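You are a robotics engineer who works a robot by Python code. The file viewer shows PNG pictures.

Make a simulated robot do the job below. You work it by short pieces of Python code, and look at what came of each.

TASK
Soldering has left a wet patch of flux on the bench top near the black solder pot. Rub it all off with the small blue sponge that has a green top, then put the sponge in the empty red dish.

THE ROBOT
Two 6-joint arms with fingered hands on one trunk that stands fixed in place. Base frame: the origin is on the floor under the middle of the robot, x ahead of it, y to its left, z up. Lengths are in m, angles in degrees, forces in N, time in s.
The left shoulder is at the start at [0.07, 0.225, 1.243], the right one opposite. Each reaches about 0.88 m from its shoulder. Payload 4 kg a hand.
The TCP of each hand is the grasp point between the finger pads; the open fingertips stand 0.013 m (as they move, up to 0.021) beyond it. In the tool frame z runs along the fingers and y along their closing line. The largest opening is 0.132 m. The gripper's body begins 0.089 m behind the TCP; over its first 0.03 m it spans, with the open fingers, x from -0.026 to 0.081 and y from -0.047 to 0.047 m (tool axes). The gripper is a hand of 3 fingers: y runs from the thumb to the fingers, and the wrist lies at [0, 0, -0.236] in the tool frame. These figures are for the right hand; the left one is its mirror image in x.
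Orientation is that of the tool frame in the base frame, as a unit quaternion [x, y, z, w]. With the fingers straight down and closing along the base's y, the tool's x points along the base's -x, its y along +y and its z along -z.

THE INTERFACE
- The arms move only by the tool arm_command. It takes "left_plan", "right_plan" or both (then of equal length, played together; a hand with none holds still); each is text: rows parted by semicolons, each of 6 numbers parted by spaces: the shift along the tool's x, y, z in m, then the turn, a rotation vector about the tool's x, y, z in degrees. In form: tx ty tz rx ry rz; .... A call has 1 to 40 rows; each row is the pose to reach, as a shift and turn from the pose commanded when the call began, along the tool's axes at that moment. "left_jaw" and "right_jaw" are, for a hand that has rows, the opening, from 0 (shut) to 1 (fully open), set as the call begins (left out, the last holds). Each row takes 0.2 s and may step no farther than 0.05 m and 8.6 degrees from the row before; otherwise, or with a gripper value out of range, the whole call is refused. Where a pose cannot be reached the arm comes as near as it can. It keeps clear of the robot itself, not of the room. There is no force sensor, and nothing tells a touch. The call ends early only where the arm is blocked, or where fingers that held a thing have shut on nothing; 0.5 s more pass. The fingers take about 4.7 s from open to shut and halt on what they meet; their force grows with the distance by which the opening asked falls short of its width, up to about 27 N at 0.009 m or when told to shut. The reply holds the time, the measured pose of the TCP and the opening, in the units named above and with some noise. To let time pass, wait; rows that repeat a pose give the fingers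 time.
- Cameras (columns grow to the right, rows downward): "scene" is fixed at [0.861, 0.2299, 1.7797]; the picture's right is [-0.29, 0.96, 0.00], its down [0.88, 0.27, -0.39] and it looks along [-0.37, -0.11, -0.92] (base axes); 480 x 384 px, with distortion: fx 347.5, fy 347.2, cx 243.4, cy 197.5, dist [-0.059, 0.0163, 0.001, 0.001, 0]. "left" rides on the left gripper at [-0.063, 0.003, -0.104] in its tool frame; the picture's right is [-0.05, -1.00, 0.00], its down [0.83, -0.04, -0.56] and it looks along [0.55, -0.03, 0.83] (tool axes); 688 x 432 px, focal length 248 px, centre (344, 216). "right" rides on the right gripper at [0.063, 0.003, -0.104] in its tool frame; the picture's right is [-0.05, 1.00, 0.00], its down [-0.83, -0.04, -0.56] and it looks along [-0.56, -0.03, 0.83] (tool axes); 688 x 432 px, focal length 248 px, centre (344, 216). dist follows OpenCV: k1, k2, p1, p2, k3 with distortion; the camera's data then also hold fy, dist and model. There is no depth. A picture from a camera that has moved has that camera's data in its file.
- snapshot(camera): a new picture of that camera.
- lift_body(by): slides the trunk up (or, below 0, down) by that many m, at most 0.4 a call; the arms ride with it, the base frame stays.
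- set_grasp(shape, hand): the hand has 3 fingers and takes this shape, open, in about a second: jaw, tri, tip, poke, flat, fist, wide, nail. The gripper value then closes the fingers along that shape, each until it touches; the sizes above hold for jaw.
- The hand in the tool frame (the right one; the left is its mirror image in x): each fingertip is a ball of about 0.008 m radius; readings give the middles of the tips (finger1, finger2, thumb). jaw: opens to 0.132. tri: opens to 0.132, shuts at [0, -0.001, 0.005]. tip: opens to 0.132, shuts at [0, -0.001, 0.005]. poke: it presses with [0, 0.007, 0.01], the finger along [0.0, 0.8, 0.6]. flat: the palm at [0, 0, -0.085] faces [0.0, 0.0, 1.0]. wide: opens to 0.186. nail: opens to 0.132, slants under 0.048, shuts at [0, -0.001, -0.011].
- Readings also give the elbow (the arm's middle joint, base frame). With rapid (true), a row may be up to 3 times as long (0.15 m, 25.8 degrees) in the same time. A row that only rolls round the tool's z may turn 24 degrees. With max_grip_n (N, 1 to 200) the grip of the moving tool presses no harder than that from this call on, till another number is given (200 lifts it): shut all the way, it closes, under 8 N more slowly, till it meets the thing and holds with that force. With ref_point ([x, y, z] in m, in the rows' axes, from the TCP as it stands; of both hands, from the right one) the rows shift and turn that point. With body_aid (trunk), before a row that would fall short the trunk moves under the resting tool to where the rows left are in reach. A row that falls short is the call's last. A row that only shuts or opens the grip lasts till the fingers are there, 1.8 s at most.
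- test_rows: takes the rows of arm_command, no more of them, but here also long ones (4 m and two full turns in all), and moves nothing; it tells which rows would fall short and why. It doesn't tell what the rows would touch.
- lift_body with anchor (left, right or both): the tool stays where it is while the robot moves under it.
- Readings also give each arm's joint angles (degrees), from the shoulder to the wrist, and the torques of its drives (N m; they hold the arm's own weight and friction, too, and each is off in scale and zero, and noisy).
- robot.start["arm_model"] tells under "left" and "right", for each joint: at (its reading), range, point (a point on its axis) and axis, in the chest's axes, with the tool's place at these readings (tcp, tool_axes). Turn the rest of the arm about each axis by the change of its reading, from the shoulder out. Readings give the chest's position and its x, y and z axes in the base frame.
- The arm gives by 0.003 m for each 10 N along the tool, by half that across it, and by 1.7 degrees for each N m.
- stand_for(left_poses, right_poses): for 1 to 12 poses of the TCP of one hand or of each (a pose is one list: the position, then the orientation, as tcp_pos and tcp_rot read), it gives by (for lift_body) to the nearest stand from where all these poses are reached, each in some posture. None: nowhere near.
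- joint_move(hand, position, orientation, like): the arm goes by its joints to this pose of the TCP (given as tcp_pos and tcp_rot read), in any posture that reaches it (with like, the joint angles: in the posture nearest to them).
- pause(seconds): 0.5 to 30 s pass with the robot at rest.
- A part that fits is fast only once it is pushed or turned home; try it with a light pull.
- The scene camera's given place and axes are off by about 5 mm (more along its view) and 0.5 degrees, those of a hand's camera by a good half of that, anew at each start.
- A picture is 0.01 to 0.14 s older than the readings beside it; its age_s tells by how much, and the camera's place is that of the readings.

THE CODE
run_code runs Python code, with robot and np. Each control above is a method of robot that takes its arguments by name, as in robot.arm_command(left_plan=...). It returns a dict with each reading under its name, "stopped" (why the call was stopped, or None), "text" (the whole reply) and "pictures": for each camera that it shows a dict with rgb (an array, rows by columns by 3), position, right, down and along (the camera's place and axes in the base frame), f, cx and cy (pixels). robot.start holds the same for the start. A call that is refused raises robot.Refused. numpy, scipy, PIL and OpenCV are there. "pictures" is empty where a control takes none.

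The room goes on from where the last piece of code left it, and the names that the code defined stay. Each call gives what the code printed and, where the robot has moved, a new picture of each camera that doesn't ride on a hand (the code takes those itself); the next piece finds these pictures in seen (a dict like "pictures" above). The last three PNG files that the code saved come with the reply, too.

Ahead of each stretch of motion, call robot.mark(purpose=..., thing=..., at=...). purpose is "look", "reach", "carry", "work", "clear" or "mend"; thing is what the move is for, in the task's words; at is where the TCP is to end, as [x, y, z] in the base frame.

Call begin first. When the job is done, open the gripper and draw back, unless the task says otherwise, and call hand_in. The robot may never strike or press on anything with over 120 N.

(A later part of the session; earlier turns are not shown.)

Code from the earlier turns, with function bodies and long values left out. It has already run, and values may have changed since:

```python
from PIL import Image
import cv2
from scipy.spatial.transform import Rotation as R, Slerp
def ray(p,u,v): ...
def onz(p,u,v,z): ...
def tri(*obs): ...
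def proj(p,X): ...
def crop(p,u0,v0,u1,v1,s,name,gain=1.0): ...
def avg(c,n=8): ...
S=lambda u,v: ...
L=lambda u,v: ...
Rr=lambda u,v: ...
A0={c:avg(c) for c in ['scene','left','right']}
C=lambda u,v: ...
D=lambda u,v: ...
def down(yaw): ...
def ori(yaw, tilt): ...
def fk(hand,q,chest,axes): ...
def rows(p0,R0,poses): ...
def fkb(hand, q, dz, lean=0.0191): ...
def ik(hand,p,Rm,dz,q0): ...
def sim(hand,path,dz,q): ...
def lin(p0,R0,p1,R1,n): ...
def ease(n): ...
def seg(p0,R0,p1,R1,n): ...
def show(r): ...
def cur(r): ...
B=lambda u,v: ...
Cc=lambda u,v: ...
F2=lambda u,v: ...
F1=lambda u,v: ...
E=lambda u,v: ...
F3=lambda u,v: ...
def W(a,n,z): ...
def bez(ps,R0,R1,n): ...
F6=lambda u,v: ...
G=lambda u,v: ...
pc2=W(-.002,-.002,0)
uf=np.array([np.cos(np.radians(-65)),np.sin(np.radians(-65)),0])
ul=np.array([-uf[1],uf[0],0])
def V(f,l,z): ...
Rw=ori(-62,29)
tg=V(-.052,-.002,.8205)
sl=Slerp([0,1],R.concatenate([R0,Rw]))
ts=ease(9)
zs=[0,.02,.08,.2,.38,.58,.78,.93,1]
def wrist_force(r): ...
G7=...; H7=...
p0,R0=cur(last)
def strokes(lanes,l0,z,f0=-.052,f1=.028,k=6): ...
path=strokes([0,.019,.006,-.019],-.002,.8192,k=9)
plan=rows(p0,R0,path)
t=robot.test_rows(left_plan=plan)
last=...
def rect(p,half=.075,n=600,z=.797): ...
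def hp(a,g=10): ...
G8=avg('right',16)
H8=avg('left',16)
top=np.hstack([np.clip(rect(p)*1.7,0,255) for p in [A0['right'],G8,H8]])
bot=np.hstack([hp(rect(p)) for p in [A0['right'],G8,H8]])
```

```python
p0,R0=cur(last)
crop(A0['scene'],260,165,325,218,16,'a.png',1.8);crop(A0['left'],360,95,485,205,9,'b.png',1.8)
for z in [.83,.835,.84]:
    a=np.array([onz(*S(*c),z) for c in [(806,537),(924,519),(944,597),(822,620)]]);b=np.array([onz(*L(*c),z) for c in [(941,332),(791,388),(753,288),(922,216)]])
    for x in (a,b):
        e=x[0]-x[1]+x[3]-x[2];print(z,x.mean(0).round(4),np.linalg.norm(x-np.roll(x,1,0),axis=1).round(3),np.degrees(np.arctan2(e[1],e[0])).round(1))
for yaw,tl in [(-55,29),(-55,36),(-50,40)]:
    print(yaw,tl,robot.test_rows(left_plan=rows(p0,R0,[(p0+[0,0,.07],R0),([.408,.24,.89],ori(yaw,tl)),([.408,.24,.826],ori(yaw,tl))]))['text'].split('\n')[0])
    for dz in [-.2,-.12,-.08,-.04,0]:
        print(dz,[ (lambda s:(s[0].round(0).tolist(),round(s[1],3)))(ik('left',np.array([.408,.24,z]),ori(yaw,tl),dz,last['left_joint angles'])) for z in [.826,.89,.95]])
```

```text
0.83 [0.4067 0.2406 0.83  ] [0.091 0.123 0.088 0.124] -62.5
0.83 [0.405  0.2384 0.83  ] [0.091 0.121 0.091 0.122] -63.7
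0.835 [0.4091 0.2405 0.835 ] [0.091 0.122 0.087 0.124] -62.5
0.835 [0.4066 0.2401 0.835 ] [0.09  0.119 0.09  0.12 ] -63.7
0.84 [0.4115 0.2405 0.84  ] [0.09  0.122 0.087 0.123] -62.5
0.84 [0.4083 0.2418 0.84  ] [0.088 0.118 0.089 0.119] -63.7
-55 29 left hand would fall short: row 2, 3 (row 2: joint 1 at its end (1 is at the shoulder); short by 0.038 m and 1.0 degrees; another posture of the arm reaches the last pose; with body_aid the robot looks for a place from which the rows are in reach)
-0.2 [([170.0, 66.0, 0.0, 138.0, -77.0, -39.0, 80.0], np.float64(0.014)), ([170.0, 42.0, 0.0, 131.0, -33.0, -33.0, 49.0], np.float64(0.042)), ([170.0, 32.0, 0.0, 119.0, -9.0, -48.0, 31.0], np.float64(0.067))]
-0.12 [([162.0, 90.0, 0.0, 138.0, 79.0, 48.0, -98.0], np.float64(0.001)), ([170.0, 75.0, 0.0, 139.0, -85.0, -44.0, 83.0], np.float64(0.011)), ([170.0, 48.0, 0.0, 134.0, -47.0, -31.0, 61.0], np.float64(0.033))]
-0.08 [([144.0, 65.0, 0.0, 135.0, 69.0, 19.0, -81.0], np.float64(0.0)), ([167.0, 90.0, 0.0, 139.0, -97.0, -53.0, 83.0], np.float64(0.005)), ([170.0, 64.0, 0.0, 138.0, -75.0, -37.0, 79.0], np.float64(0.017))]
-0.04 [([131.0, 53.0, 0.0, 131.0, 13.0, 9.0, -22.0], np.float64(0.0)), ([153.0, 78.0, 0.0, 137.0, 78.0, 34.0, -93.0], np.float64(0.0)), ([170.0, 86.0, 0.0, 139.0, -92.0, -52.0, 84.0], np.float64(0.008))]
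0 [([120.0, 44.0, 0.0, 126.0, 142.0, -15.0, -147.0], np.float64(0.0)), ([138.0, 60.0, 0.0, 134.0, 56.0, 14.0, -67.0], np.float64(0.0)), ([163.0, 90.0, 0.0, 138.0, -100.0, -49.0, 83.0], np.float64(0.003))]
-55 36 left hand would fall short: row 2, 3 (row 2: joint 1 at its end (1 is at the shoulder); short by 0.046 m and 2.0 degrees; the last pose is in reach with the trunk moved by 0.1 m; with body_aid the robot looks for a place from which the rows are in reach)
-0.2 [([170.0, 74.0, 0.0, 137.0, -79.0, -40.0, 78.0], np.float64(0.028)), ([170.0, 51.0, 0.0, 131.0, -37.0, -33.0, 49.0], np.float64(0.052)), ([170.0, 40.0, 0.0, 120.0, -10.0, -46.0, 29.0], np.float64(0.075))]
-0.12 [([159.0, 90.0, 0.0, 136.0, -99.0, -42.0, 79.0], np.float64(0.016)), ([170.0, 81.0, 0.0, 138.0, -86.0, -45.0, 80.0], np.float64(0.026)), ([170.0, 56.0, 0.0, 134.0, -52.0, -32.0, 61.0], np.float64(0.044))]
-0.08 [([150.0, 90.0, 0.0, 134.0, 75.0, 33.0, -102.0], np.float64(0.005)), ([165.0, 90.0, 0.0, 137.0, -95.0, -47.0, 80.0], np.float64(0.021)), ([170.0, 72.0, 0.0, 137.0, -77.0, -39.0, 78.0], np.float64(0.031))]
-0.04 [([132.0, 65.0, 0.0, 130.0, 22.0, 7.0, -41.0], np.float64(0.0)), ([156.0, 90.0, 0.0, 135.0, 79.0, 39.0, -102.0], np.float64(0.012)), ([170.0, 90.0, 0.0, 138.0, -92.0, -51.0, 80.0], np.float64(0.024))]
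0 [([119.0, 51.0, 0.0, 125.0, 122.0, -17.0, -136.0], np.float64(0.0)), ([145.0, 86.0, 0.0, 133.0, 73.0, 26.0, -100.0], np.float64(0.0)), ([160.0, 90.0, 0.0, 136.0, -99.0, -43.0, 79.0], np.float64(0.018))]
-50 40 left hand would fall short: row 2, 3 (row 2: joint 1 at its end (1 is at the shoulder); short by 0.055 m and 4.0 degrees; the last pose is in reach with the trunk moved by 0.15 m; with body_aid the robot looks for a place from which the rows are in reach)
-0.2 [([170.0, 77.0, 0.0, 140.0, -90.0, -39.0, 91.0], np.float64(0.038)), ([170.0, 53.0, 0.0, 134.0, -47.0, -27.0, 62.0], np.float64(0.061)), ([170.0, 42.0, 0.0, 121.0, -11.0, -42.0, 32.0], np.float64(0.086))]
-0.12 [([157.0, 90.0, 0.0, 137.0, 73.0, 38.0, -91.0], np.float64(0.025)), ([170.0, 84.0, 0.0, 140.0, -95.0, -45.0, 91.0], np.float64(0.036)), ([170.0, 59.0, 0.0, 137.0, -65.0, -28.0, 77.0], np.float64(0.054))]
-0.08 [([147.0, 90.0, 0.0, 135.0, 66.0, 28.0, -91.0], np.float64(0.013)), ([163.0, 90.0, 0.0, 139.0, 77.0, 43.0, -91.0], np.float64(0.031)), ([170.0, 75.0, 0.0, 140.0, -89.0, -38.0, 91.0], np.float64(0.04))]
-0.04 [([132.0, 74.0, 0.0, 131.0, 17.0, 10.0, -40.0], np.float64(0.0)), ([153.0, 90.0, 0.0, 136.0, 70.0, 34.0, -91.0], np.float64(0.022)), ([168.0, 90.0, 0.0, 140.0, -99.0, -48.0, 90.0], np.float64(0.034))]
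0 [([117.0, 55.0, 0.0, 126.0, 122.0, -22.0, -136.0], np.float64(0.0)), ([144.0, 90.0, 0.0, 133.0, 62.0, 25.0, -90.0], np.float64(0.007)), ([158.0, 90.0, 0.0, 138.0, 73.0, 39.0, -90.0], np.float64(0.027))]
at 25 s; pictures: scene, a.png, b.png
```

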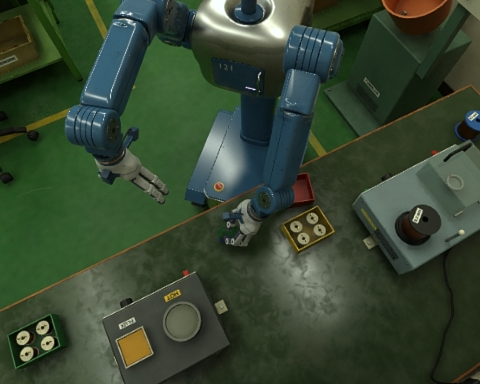

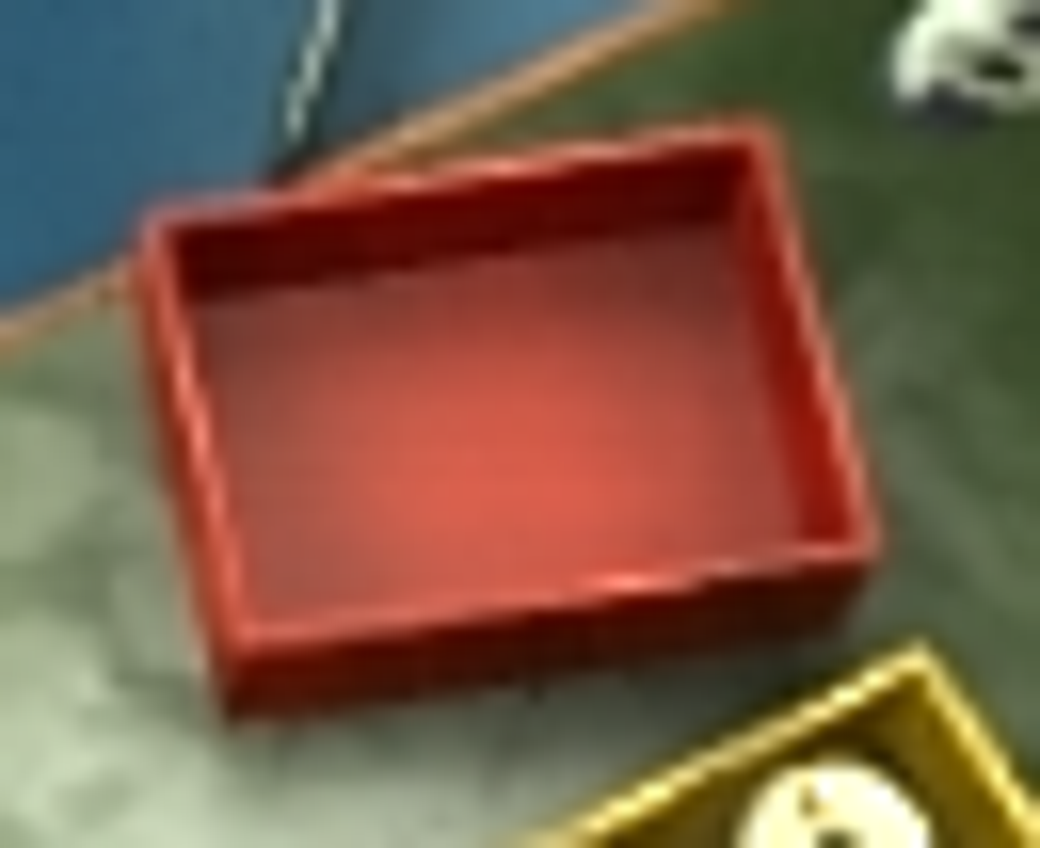

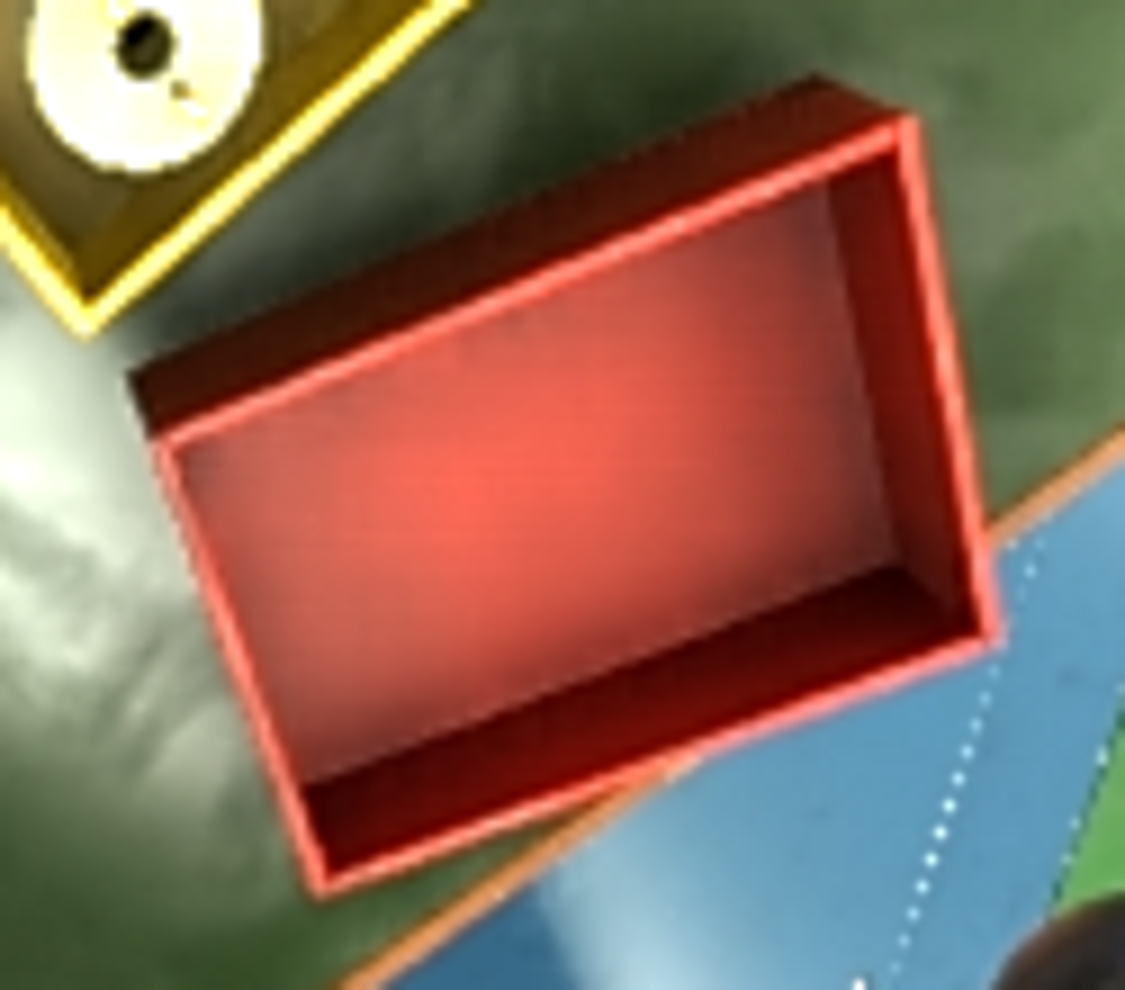

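```python
F7=lambda u,v:(H7,(u+.5)/2-.5,(v+.5)/2-.5)
Gg=lambda u,v:(G7,400+(u+.5)/6-.5,(v+.5)/6-.5)
p7=np.array([0.6026,0.1124,0.8202]);R7=R.from_quat([0.496,0.83,-0.13,0.217])
for nm,a,b in [('f dist',(544,352),(818,709)),('f mid',(414,430),(1010,757)),('t dist',(786,419),(843,425)),('t mid',(940,502),(997,255))]:
    X,e=tri(F7(*a),Gg(*b));print(nm,R7.inv().apply(X-p7).round(4),e)
p3=np.array([0.8473,0.2519,0.8228]);R3=R.from_quat([0.243,0.898,-0.096,0.354])
def ontool(u,v,x):
    o,d=ray(*F3(u,v));o=np.array([-.063,.003,-.104]);d=R3.inv().apply(d);return (o+d*(x-o[0])/d[0]).round(4)
print('w .060',ontool(442,354,-.021),ontool(399,362,-.021),ontool(310,447,-.022),ontool(235,465,-.022),'|',ontool(899,430,-.009),ontool(944,438,-.009),ontool(1052,535,-.012),ontool(1124,570,-.012))
print('tips .0236,-.0243',ontool(503,351,-.021),ontool(461,358,-.021),'|',ontool(841,421,-.009),ontool(886,430,-.009))
Ld=lambda u,v:(A0['left'],360+(u+.5)/9-.5,95+(v+.5)/9-.5)
for bt,tp in [((818,72),(918,113)),((126,372),(153,443))]:
    b=onz(*Ld(*bt),.797);o,d=ray(*Ld(*tp));s=((b-o)[:2]@d[:2])/(d[:2]@d[:2]);print(b,o+s*d)
dc=np.array([.408,.2405,0])
for yaw,tl in [(-145,29),(-150,32)]:
    R1=ori(yaw,tl);tg=dc+[0,0,.89]
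    path=bez([p0,p0+[0,0,.09],(p0+tg)/2+[0,0,.055],tg],R0,R1,19)
    print(robot.test_rows(left_plan=rows(p0,R0,path+[(dc+[0,0,.83],R1),(dc+[0.03,0.02,.95],R1)]))['text'])
q=sim('left',path[1::2]+[(dc+[0,0,.83],R1)],-.2,last['left_joint angles'])
```

```text
f dist [-0.0185  0.0315 -0.0126] [0.0003, 0.0003]
f mid [-0.0212  0.042  -0.0456] [0.0001, 0.0001]
t dist [-0.0073 -0.0187 -0.0172] [0.0009, 0.0009]
t mid [-0.0074 -0.0404 -0.0425] [0.0013, 0.0013]
w .060 [-0.021   0.0468 -0.0183] [-0.021   0.0528 -0.0224] [-0.022   0.0511 -0.0501] [-0.022   0.0577 -0.0544] | [-0.009  -0.0436 -0.0192] [-0.009  -0.052  -0.0215] [-0.012  -0.0543 -0.0513] [-0.012  -0.0605 -0.0577]
tips .0236,-.0243 [-0.021   0.0362 -0.0158] [-0.021   0.0428 -0.0196] | [-0.009  -0.0322 -0.0167] [-0.009  -0.0408 -0.0195]
[0.47422864 0.20638713 0.797     ] [0.47474587 0.20621573 0.83760554]
[0.42117775 0.31427446 0.797     ] [0.42130024 0.31401752 0.83856012]
every row is in reach
left fingertips at the last pose, as now bent (base frame): [[0.434, 0.238, 0.948], [0.455, 0.246, 0.939], [0.433, 0.262, 0.946]]
every row is in reach
left fingertips at the last pose, as now bent (base frame): [[0.432, 0.239, 0.949], [0.454, 0.244, 0.938], [0.433, 0.262, 0.946]]
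[0.586 0.105 0.828] [141.  -3.   0. 103.  55. -35. -18.] 0.0 elbow [0.32 0.21 1.27] wrist [0.536 0.21  1.034]
[0.583 0.107 0.846] [142.  -1.   0. 100.  48. -41. -18.] 0.0 elbow [0.32 0.22 1.27] wrist [0.547 0.218 1.052]
[0.573 0.115 0.869] [143.   1.   0.  97.  40. -49. -21.] 0.0 elbow [0.31 0.23 1.28] wrist [0.558 0.231 1.074]
[0.553 0.13  0.888] [144.   4.   0.  94.  32. -58. -27.] 0.0 elbow [0.31 0.25 1.28] wrist [0.565 0.249 1.092]
[0.522 0.154 0.899] [145.   7.   0.  94.  24. -65. -37.] 0.0 elbow [0.3  0.27 1.28] wrist [0.564 0.267 1.102]
[0.485 0.181 0.901] [147.  10.   0.  96.  16. -70. -46.] 0.0 elbow [0.29 0.28 1.29] wrist [0.555 0.282 1.103]
[0.451 0.208 0.898] [149.  13.   0. 100.   8. -72. -55.] 0.0 elbow [0.28 0.3  1.29] wrist [0.54  0.293 1.099]
[0.424 0.228 0.893] [150.  16.   0. 103.   2. -73. -61.] 0.0 elbow [0.28 0.31 1.29] wrist [0.526 0.3   1.094]
[0.41  0.239 0.89 ] [151.  17.   0. 105.  -1. -73. -64.] 0.0 elbow [0.27 0.32 1.29] wrist [0.518 0.303 1.091]
[0.408 0.24  0.83 ] [143.  17.   0. 106.  -2. -65. -66.] 0.0 elbow [0.3  0.32 1.27] wrist [0.516 0.303 1.03 ]
at 25 s; pictures: scene
```

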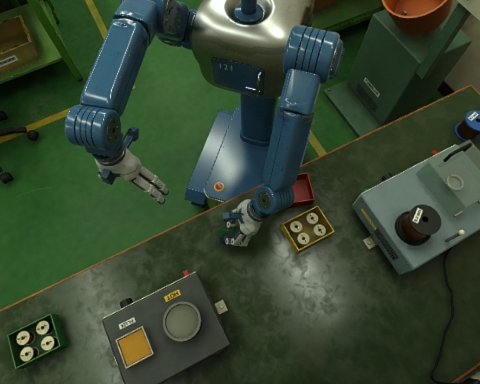

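```python
R1=ori(-147,32);tg=dc+[0,0,.885]
path=bez([p0,p0+[0,0,.09],(p0+tg)/2+[0,0,.06],tg],R0,R1,19)
plan=rows(p0,R0,path)
t=robot.test_rows(left_plan=plan);print(t['text'])
if 'short' not in t['text']:
    robot.mark(purpose='carry',thing='sponge to the empty red dish',at=[float(x) for x in tg])
    last=robot.arm_command(left_plan=plan);show(last);print(tg,R1.as_quat())
    H9=avg('left',6);crop(H9,0,0,688,432,2,'a.png',1.3)
    G9=avg('right',16);crop(G9,380,0,688,200,4,'b.png',2)
    a,b=rect(A0['right'],.1),rect(G9,.1)
    Image.fromarray(np.vstack([np.hstack([np.clip(a*1.7,0,255),np.clip(b*1.7,0,255)]),np.hstack([hp(a),hp(b)])]).astype(np.uint8)).save('c.png')
```

```text
every row is in reach
left fingertips at the last pose, as now bent (base frame): [[0.404, 0.219, 0.884], [0.425, 0.225, 0.873], [0.403, 0.242, 0.881]]
stopped None
clock 29.4
left_tcp_pos [0.4076, 0.2387, 0.882]
left_tcp_rot [0.922, 0.274, -0.262, 0.079]
left_width 0.0107
left_fingertips [[-0.0117, 0.0146, 0.0068], [0.0123, 0.023, 0.0051], [0.0005, -0.0095, 0.0039]]
left_joint angles [150.9, 18.1, 0.0, 106.5, -1.4, -70.8, -61.3]
left_joint torques [13.07, -3.0, -0.24, -4.91, 0.35, -0.37, 0.03]
right_tcp_pos [0.6149, -0.1127, 1.0523]
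chest position [0.0195, 0.0001, 1.0421]
chest axes [[0.9998, 0.0, -0.0193], [0.0, 1.0, -0.0002], [0.0193, 0.0002, 0.9998]]
[0.408  0.2405 0.885 ] [ 0.92167668  0.27301307 -0.26428654  0.07828524]
at 29 s; pictures: scene, a.png, b.png, c.png
```

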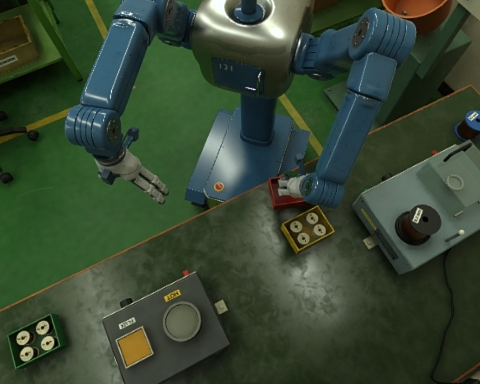

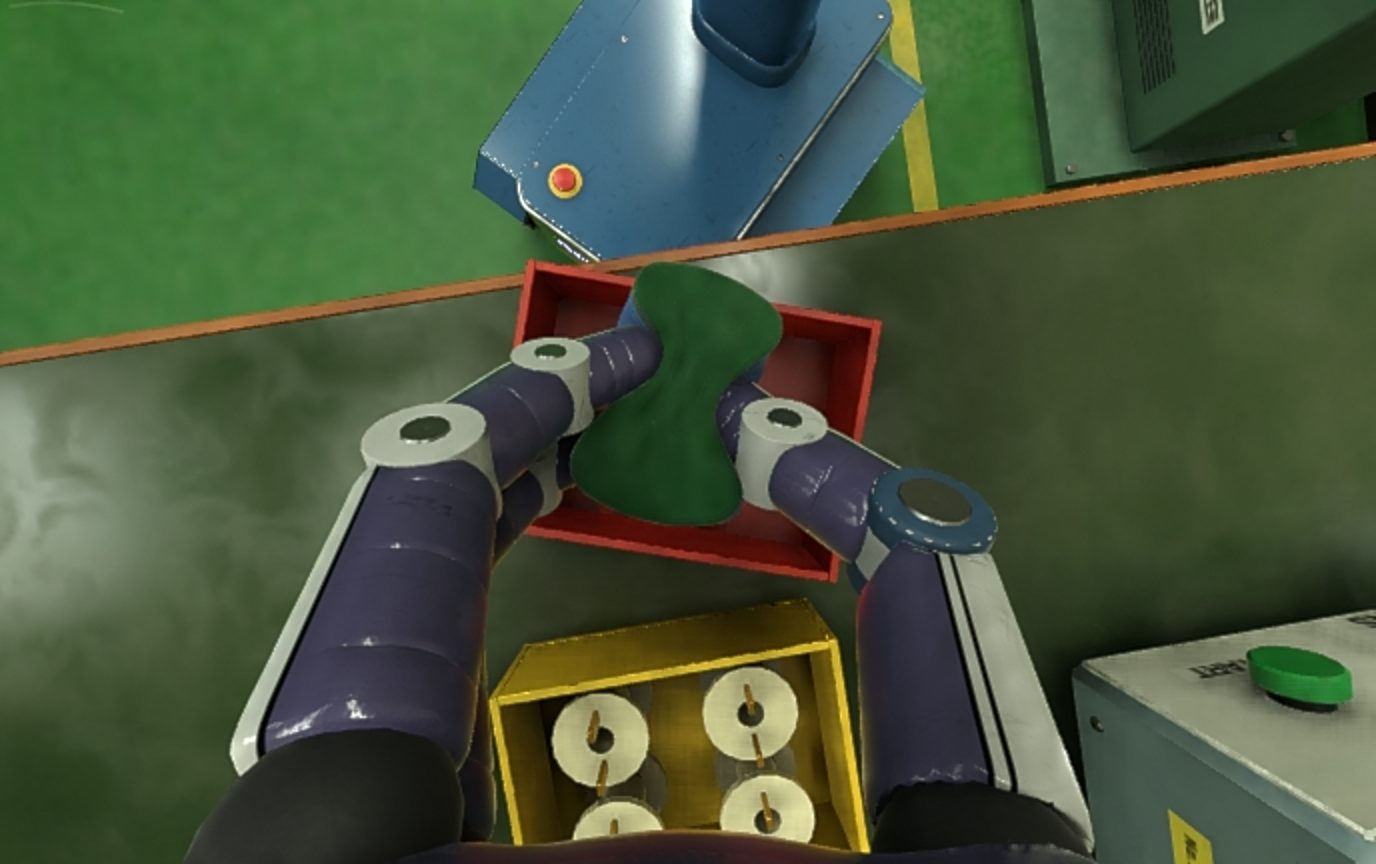

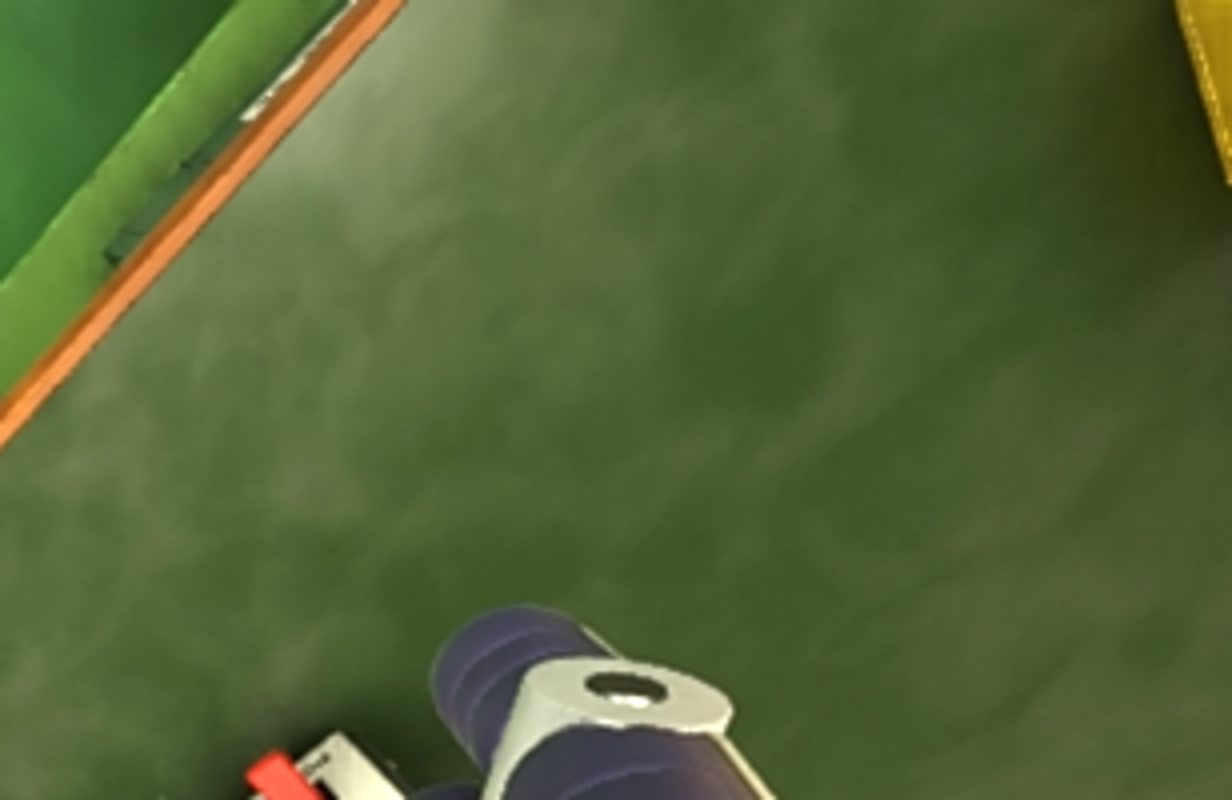

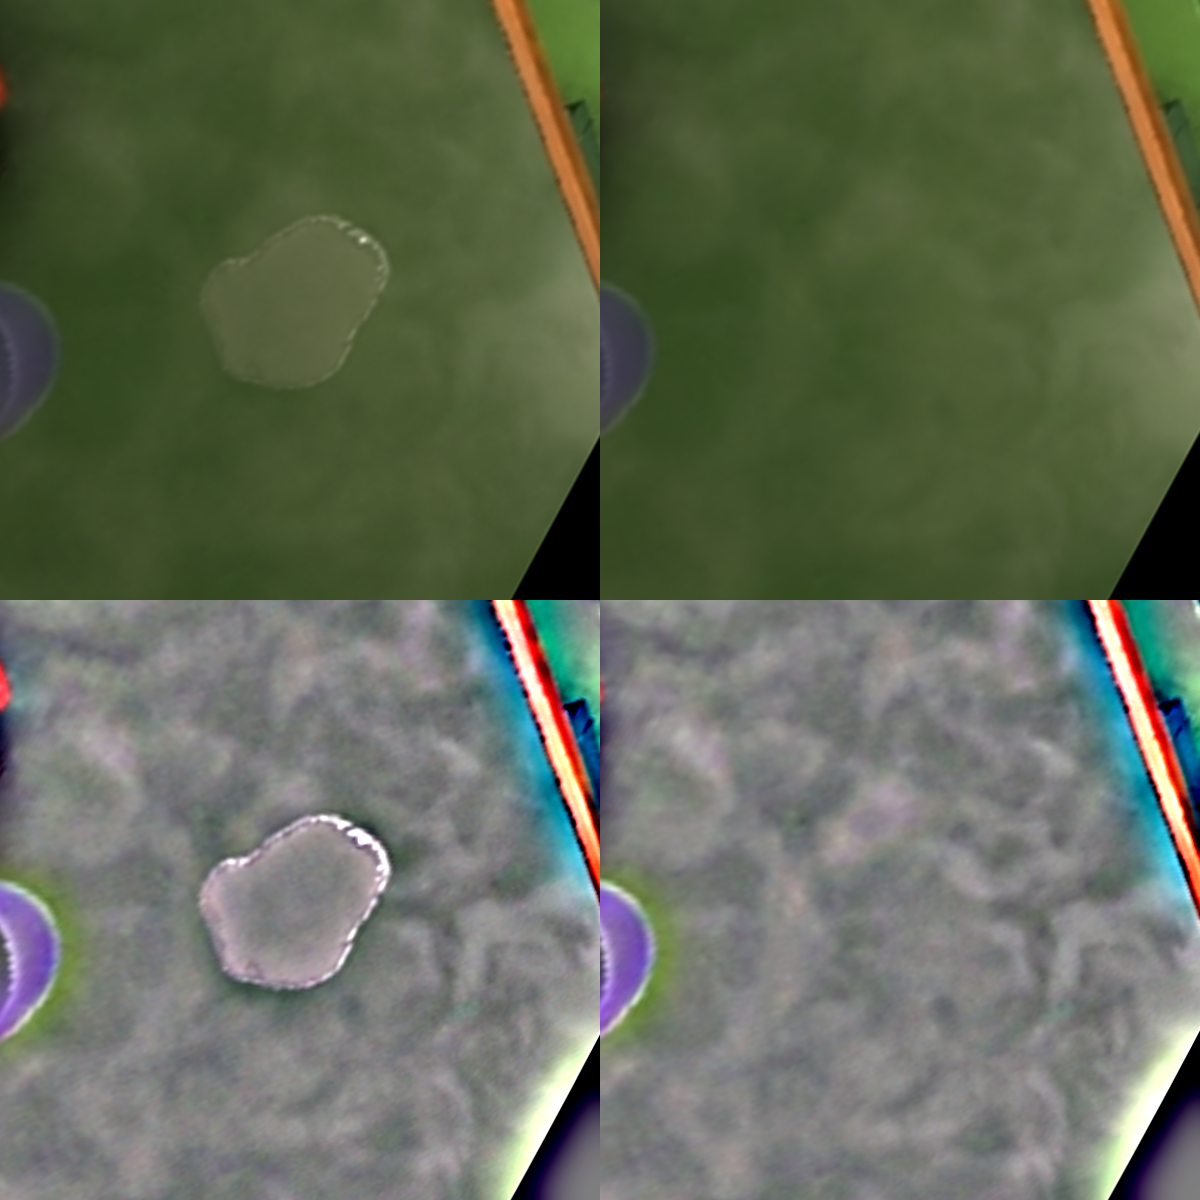

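```python
p0,R0=cur(last)
F9=lambda u,v:(H9,(u+.5)/2-.5,(v+.5)/2-.5)
cs=[tri(F9(528,260),Ld(1005,645)),tri(F9(882,321),Ld(318,903)),tri(F9(837,582),Ld(153,443))];print(cs)
cs=[onz(*F9(*c),.838) for c in [(528,260),(882,321),(837,582)]];print(np.round(cs,4))
dc2=(cs[0]+cs[2])/2;e1=cs[0]-cs[1];e2=cs[1]-cs[2];print(dc2,np.linalg.norm(e1),np.linalg.norm(e2),np.degrees(np.arctan2(e1[1],e1[0])))
e1/=np.linalg.norm(e1);e2/=np.linalg.norm(e2)
print('yellow',tri(F9(834,641),L(739,262)),tri(F9(491,698),L(889,130)))
tg=np.r_[dc2[:2],.829]+e2*.001
for nm,t in [('low tip',(.0125,.034,.005)),('low knuckle',(.023,.05,-.016)),('low mid',(.025,.058,-.048)),('thumb kn',(.01,-.05,-.017)),('thumb mid',(.013,-.061,-.05)),('palm',(.028,0,-.089))]:
    X=tg+R0.apply(t);print(nm,round((X-dc2)@e1,3),round((X-dc2)@e2,3),round(X[2],3))
for c,z in [((634,262),.886),((786,312),.886),((738,528),.9),((566,478),.9)]:
    X=onz(*F9(*c),z)-p0+tg;print('sponge',round((X-dc2)@e1,3),round((X-dc2)@e2,3))
a,b=rect(A0['right'],.07),rect(G9,.07)
m=np.full(a.shape[:2],255,np.uint8);cv2.circle(m,(295,300),165,0,-1)
wm=np.eye(2,3,dtype=np.float32)
_,wm=cv2.findTransformECC(hp(a).mean(2).astype(np.float32),hp(b).mean(2).astype(np.float32),wm,cv2.MOTION_TRANSLATION,(3,200,1e-6),m,9);print(wm)
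b2=cv2.warpAffine(b,wm,(600,600),flags=cv2.INTER_CUBIC+cv2.WARP_INVERSE_MAP,borderMode=cv2.BORDER_REPLICATE)
b2*=a[m>0].mean(0)/b2[m>0].mean(0)
Image.fromarray(np.hstack([np.clip(128+12*(b2-a),0,255),hp(b2)]).astype(np.uint8)).save('a.png')
```

```text
[(array([0.3991, 0.1741, 0.8528]), [0.0009, 0.0009]), (array([0.343 , 0.2747, 0.8395]), [0.0026, 0.0026]), (array([0.4238, 0.3136, 0.8419]), [0.0017, 0.0017])]
[[0.3982 0.1671 0.838 ]
 [0.3451 0.2742 0.838 ]
 [0.4255 0.3144 0.838 ]]
[0.41189652 0.24075339 0.838     ] 0.11958805942909481 0.08996784106754956 -63.593084062497766
yellow (array([0.4409, 0.3256, 0.8402]), [0.0017, 0.0017]) (array([0.5222, 0.2422, 0.8419]), [0.0013, 0.0013])
low tip 0.033 -0.011 0.818
low knuckle 0.046 -0.033 0.831
low mid 0.052 -0.052 0.857
thumb kn -0.052 -0.011 0.838
thumb mid -0.065 -0.029 0.865
palm -0.008 -0.069 0.89
sponge 0.019 0.033
sponge -0.018 0.027
sponge -0.013 -0.023
sponge 0.025 -0.018
[[ 1.          0.         -9.491817  ]
 [ 0.          1.          0.51462656]]
at 29 s; pictures: a.png
```

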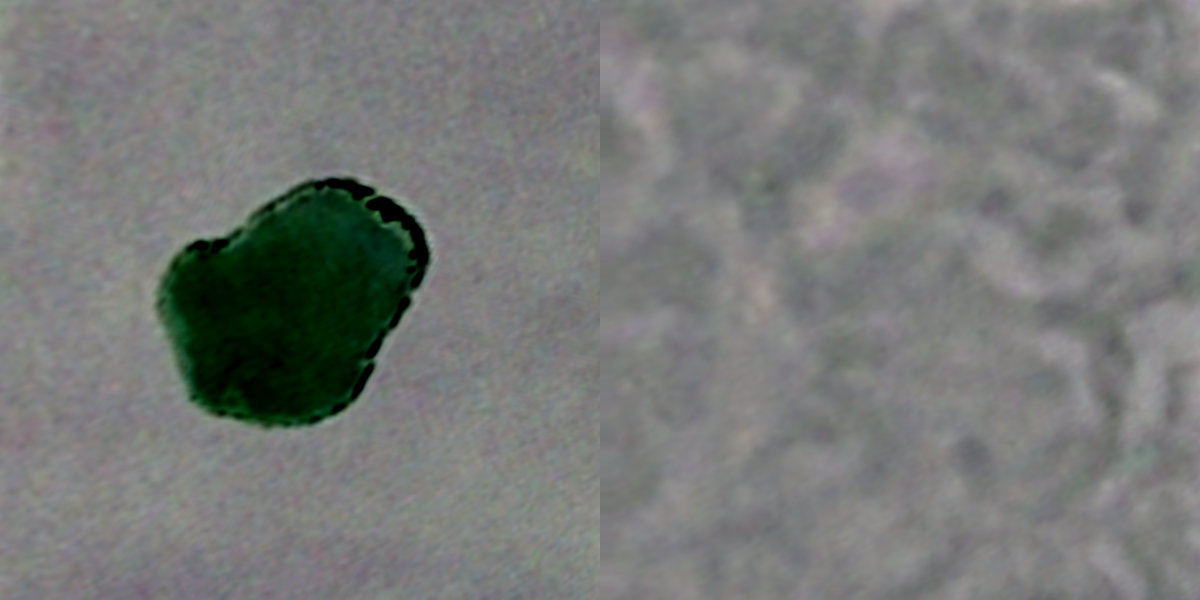

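```python
R1=ori(-152,29);tg=np.r_[dc2[:2],.8295]+e2*.001+e1*.001
for nm,t in [('low knuckle',(.023,.05,-.016)),('low mid',(.025,.058,-.048)),('thumb kn',(.01,-.05,-.017))]:
    X=tg+R1.apply(t);print(nm,round((X-dc2)@e1,3),round((X-dc2)@e2,3),round(X[2],3))
plan=rows(p0,R0,bez([p0,np.r_[tg[:2],.865],tg],R0,R1,8))
t=robot.test_rows(left_plan=plan);print(t['text'])
if 'short' not in t['text']:
    robot.mark(purpose='carry',thing='sponge into the empty red dish',at=[float(x) for x in tg])
    last=robot.arm_command(left_plan=plan);show(last);print(tg,R1.as_quat())
    H10=avg('left',6);crop(H10,0,0,688,432,2,'a.png',1.6)
```

```text
low knuckle 0.05 -0.028 0.832
low mid 0.058 -0.046 0.859
thumb kn -0.049 -0.015 0.84
every row is in reach
left fingertips at the last pose, as now bent (base frame): [[0.405, 0.22, 0.83], [0.429, 0.222, 0.82], [0.404, 0.246, 0.827]]
stopped None
clock 31.3
left_tcp_pos [0.4119, 0.2382, 0.8311]
left_tcp_rot [0.939, 0.235, -0.244, 0.059]
left_width 0.0107
left_fingertips [[-0.0117, 0.0146, 0.0068], [0.0123, 0.023, 0.0051], [0.0005, -0.0095, 0.0039]]
left_joint angles [144.4, 15.1, 0.0, 107.1, -2.0, -62.7, -66.8]
left_joint torques [13.04, -2.63, -0.35, -4.41, 0.24, -0.3, 0.03]
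right_tcp_pos [0.6146, -0.1128, 1.0525]
chest position [0.0192, -0.0, 1.0422]
chest axes [[0.9998, 0.0, -0.019], [0.0, 1.0, -0.0001], [0.019, 0.0001, 0.9998]]
[0.4114467 0.2394108 0.8295   ] [ 0.93938952  0.23421611 -0.24294265  0.06057241]
at 31 s; pictures: scene, a.png
```

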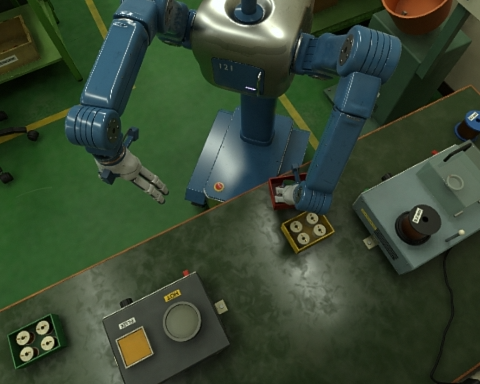

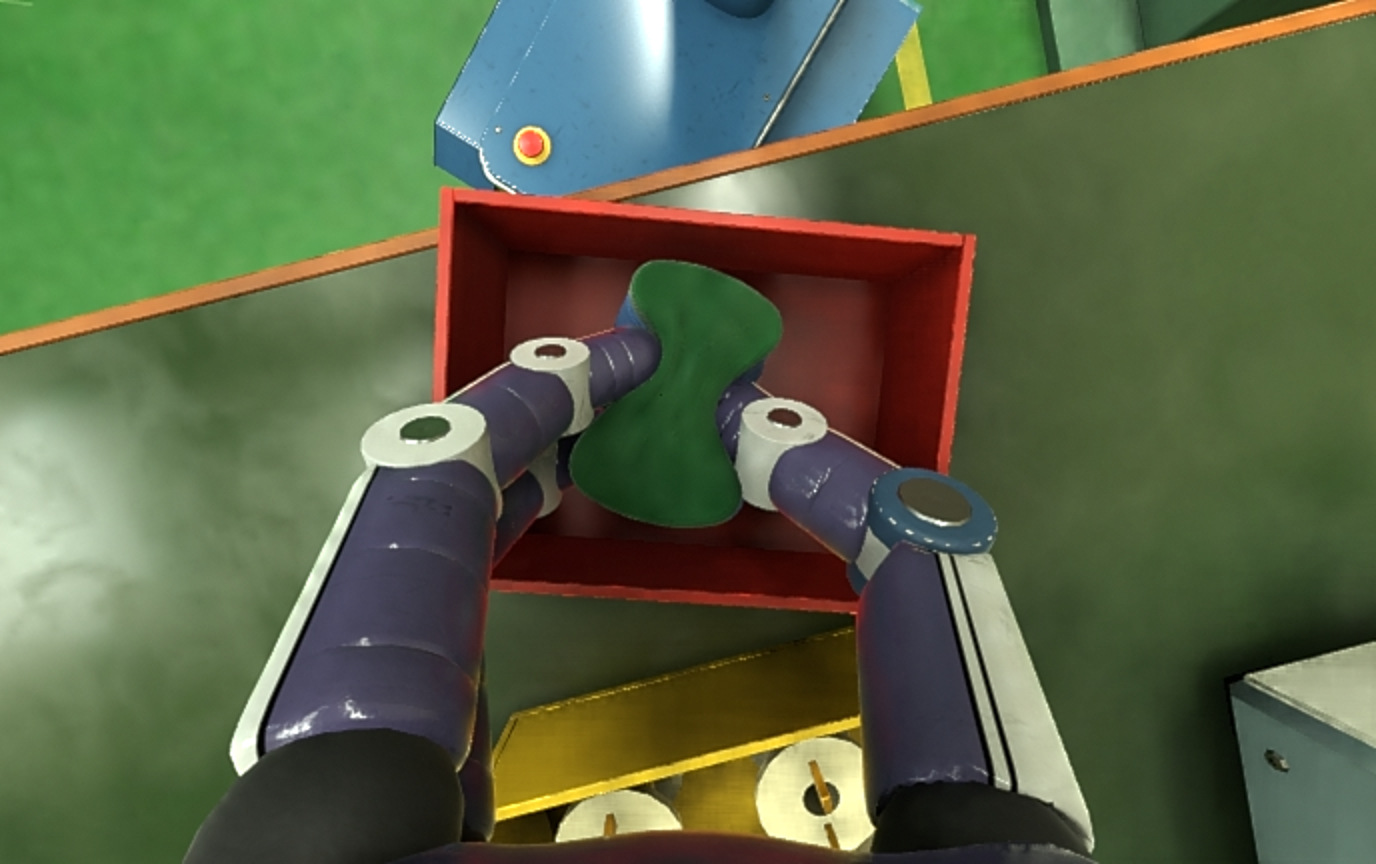

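```python
p0,R0=cur(last)
tg=p0+[0,0,-.0015]-e1*.001
robot.mark(purpose='clear',thing='sponge in the red dish',at=[float(x) for x in tg])
last=robot.arm_command(left_plan=rows(p0,R0,[(tg,R0)]*7),left_jaw=0.41);show(last)
H11=avg('left',6);crop(H11,0,0,688,432,2,'a.png',1.6)
```

```text
stopped None
clock 32.8
left_tcp_pos [0.4113, 0.2386, 0.8295]
left_tcp_rot [0.939, 0.235, -0.243, 0.06]
left_width 0.0542
left_fingertips [[-0.0123, 0.0346, 0.005], [0.0119, 0.0346, 0.0046], [0.0005, -0.0361, 0.0038]]
left_joint angles [144.3, 15.2, 0.0, 107.3, -2.1, -62.5, -66.7]
left_joint torques [13.66, -2.5, -0.54, -4.2, 0.26, -0.37, 0.03]
right_tcp_pos [0.6148, -0.1128, 1.0524]
chest position [0.0194, -0.0, 1.0421]
chest axes [[0.9998, 0.0, -0.0192], [0.0, 1.0, 0.0], [0.0192, 0.0, 0.9998]]
at 33 s; pictures: scene, a.png
```

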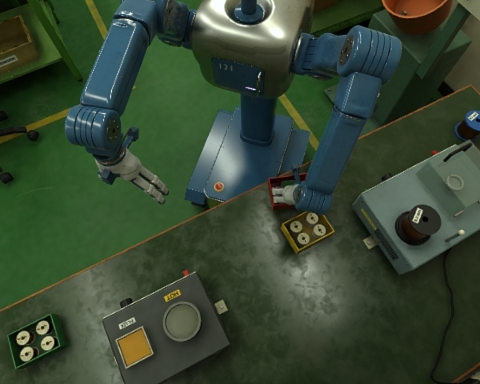

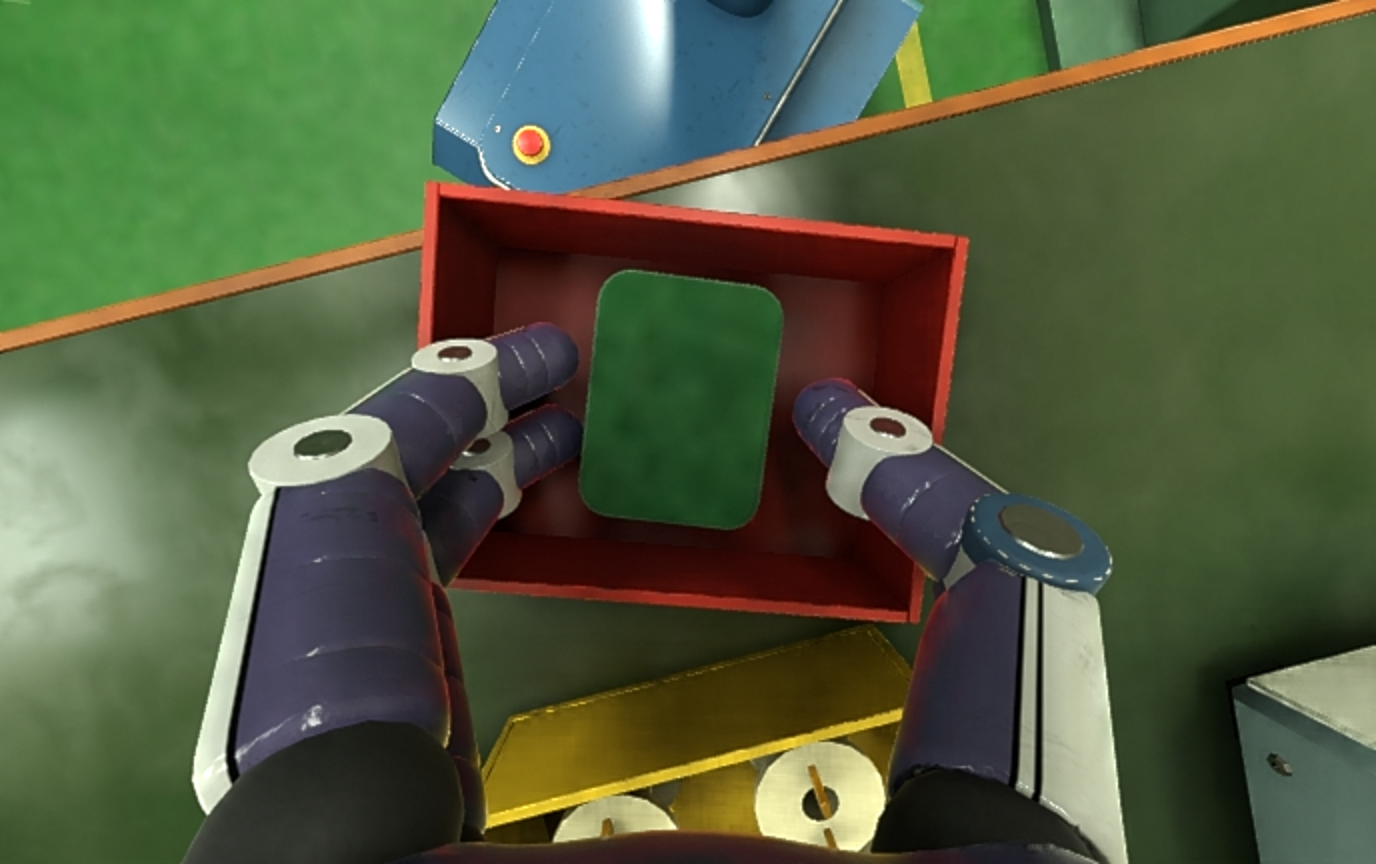

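```python
p0,R0=cur(last)
mid=p0+[0,0,.045]-e2*.003;end=p0+[.10,.035,.15]
t=robot.test_rows(left_plan=rows(p0,R0,[(mid,R0),(end,R0)]));print(t['text'])
if 'short' not in t['text']:
    robot.mark(purpose='clear',thing='sponge in the red dish',at=[float(x) for x in end])
    last=robot.arm_command(left_plan=rows(p0,R0,[(p0+(mid-p0)*s,R0) for s in [.1,.32,.65,1]]))
    if last['stopped'] is None:
        p1,R1=cur(last)
        last=robot.arm_command(left_plan=rows(p1,R1,bez([p1,p1+[.01,.005,.07],end],R1,R1,10)),left_jaw=1)
    show(last)
    H12=avg('left',6);crop(H12,0,0,688,432,2,'a.png',1.4)
    S12=avg('scene',8);crop(S12,0,0,480,384,3,'b.png',1.2)
    Image.fromarray(np.clip(128+4*(S12['rgb']-A0['scene']['rgb']),0,255).astype(np.uint8)).resize((1440,1152),Image.BICUBIC).save('c.png')
```

```text
every row is in reach
left fingertips at the last pose, as now bent (base frame): [[0.516, 0.237, 0.98], [0.534, 0.247, 0.968], [0.492, 0.305, 0.975]]
stopped None
clock 36.5
left_tcp_pos [0.5111, 0.2737, 0.9796]
left_tcp_rot [0.939, 0.235, -0.244, 0.059]
left_width 0.1314
left_fingertips [[-0.0119, 0.0739, 0.0048], [0.0116, 0.0737, 0.0055], [0.0, -0.0749, 0.0041]]
left_joint angles [143.2, 13.2, 0.0, 72.3, 0.1, -96.3, -67.6]
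left_joint torques [15.77, -2.6, -0.44, -6.19, 0.26, -0.29, 0.0]
right_tcp_pos [0.6147, -0.1128, 1.0524]
chest position [0.0194, -0.0, 1.0421]
chest axes [[0.9998, 0.0, -0.0192], [0.0, 1.0, 0.0], [0.0192, 0.0, 0.9998]]
at 37 s; pictures: scene, a.png, b.png, c.png
```

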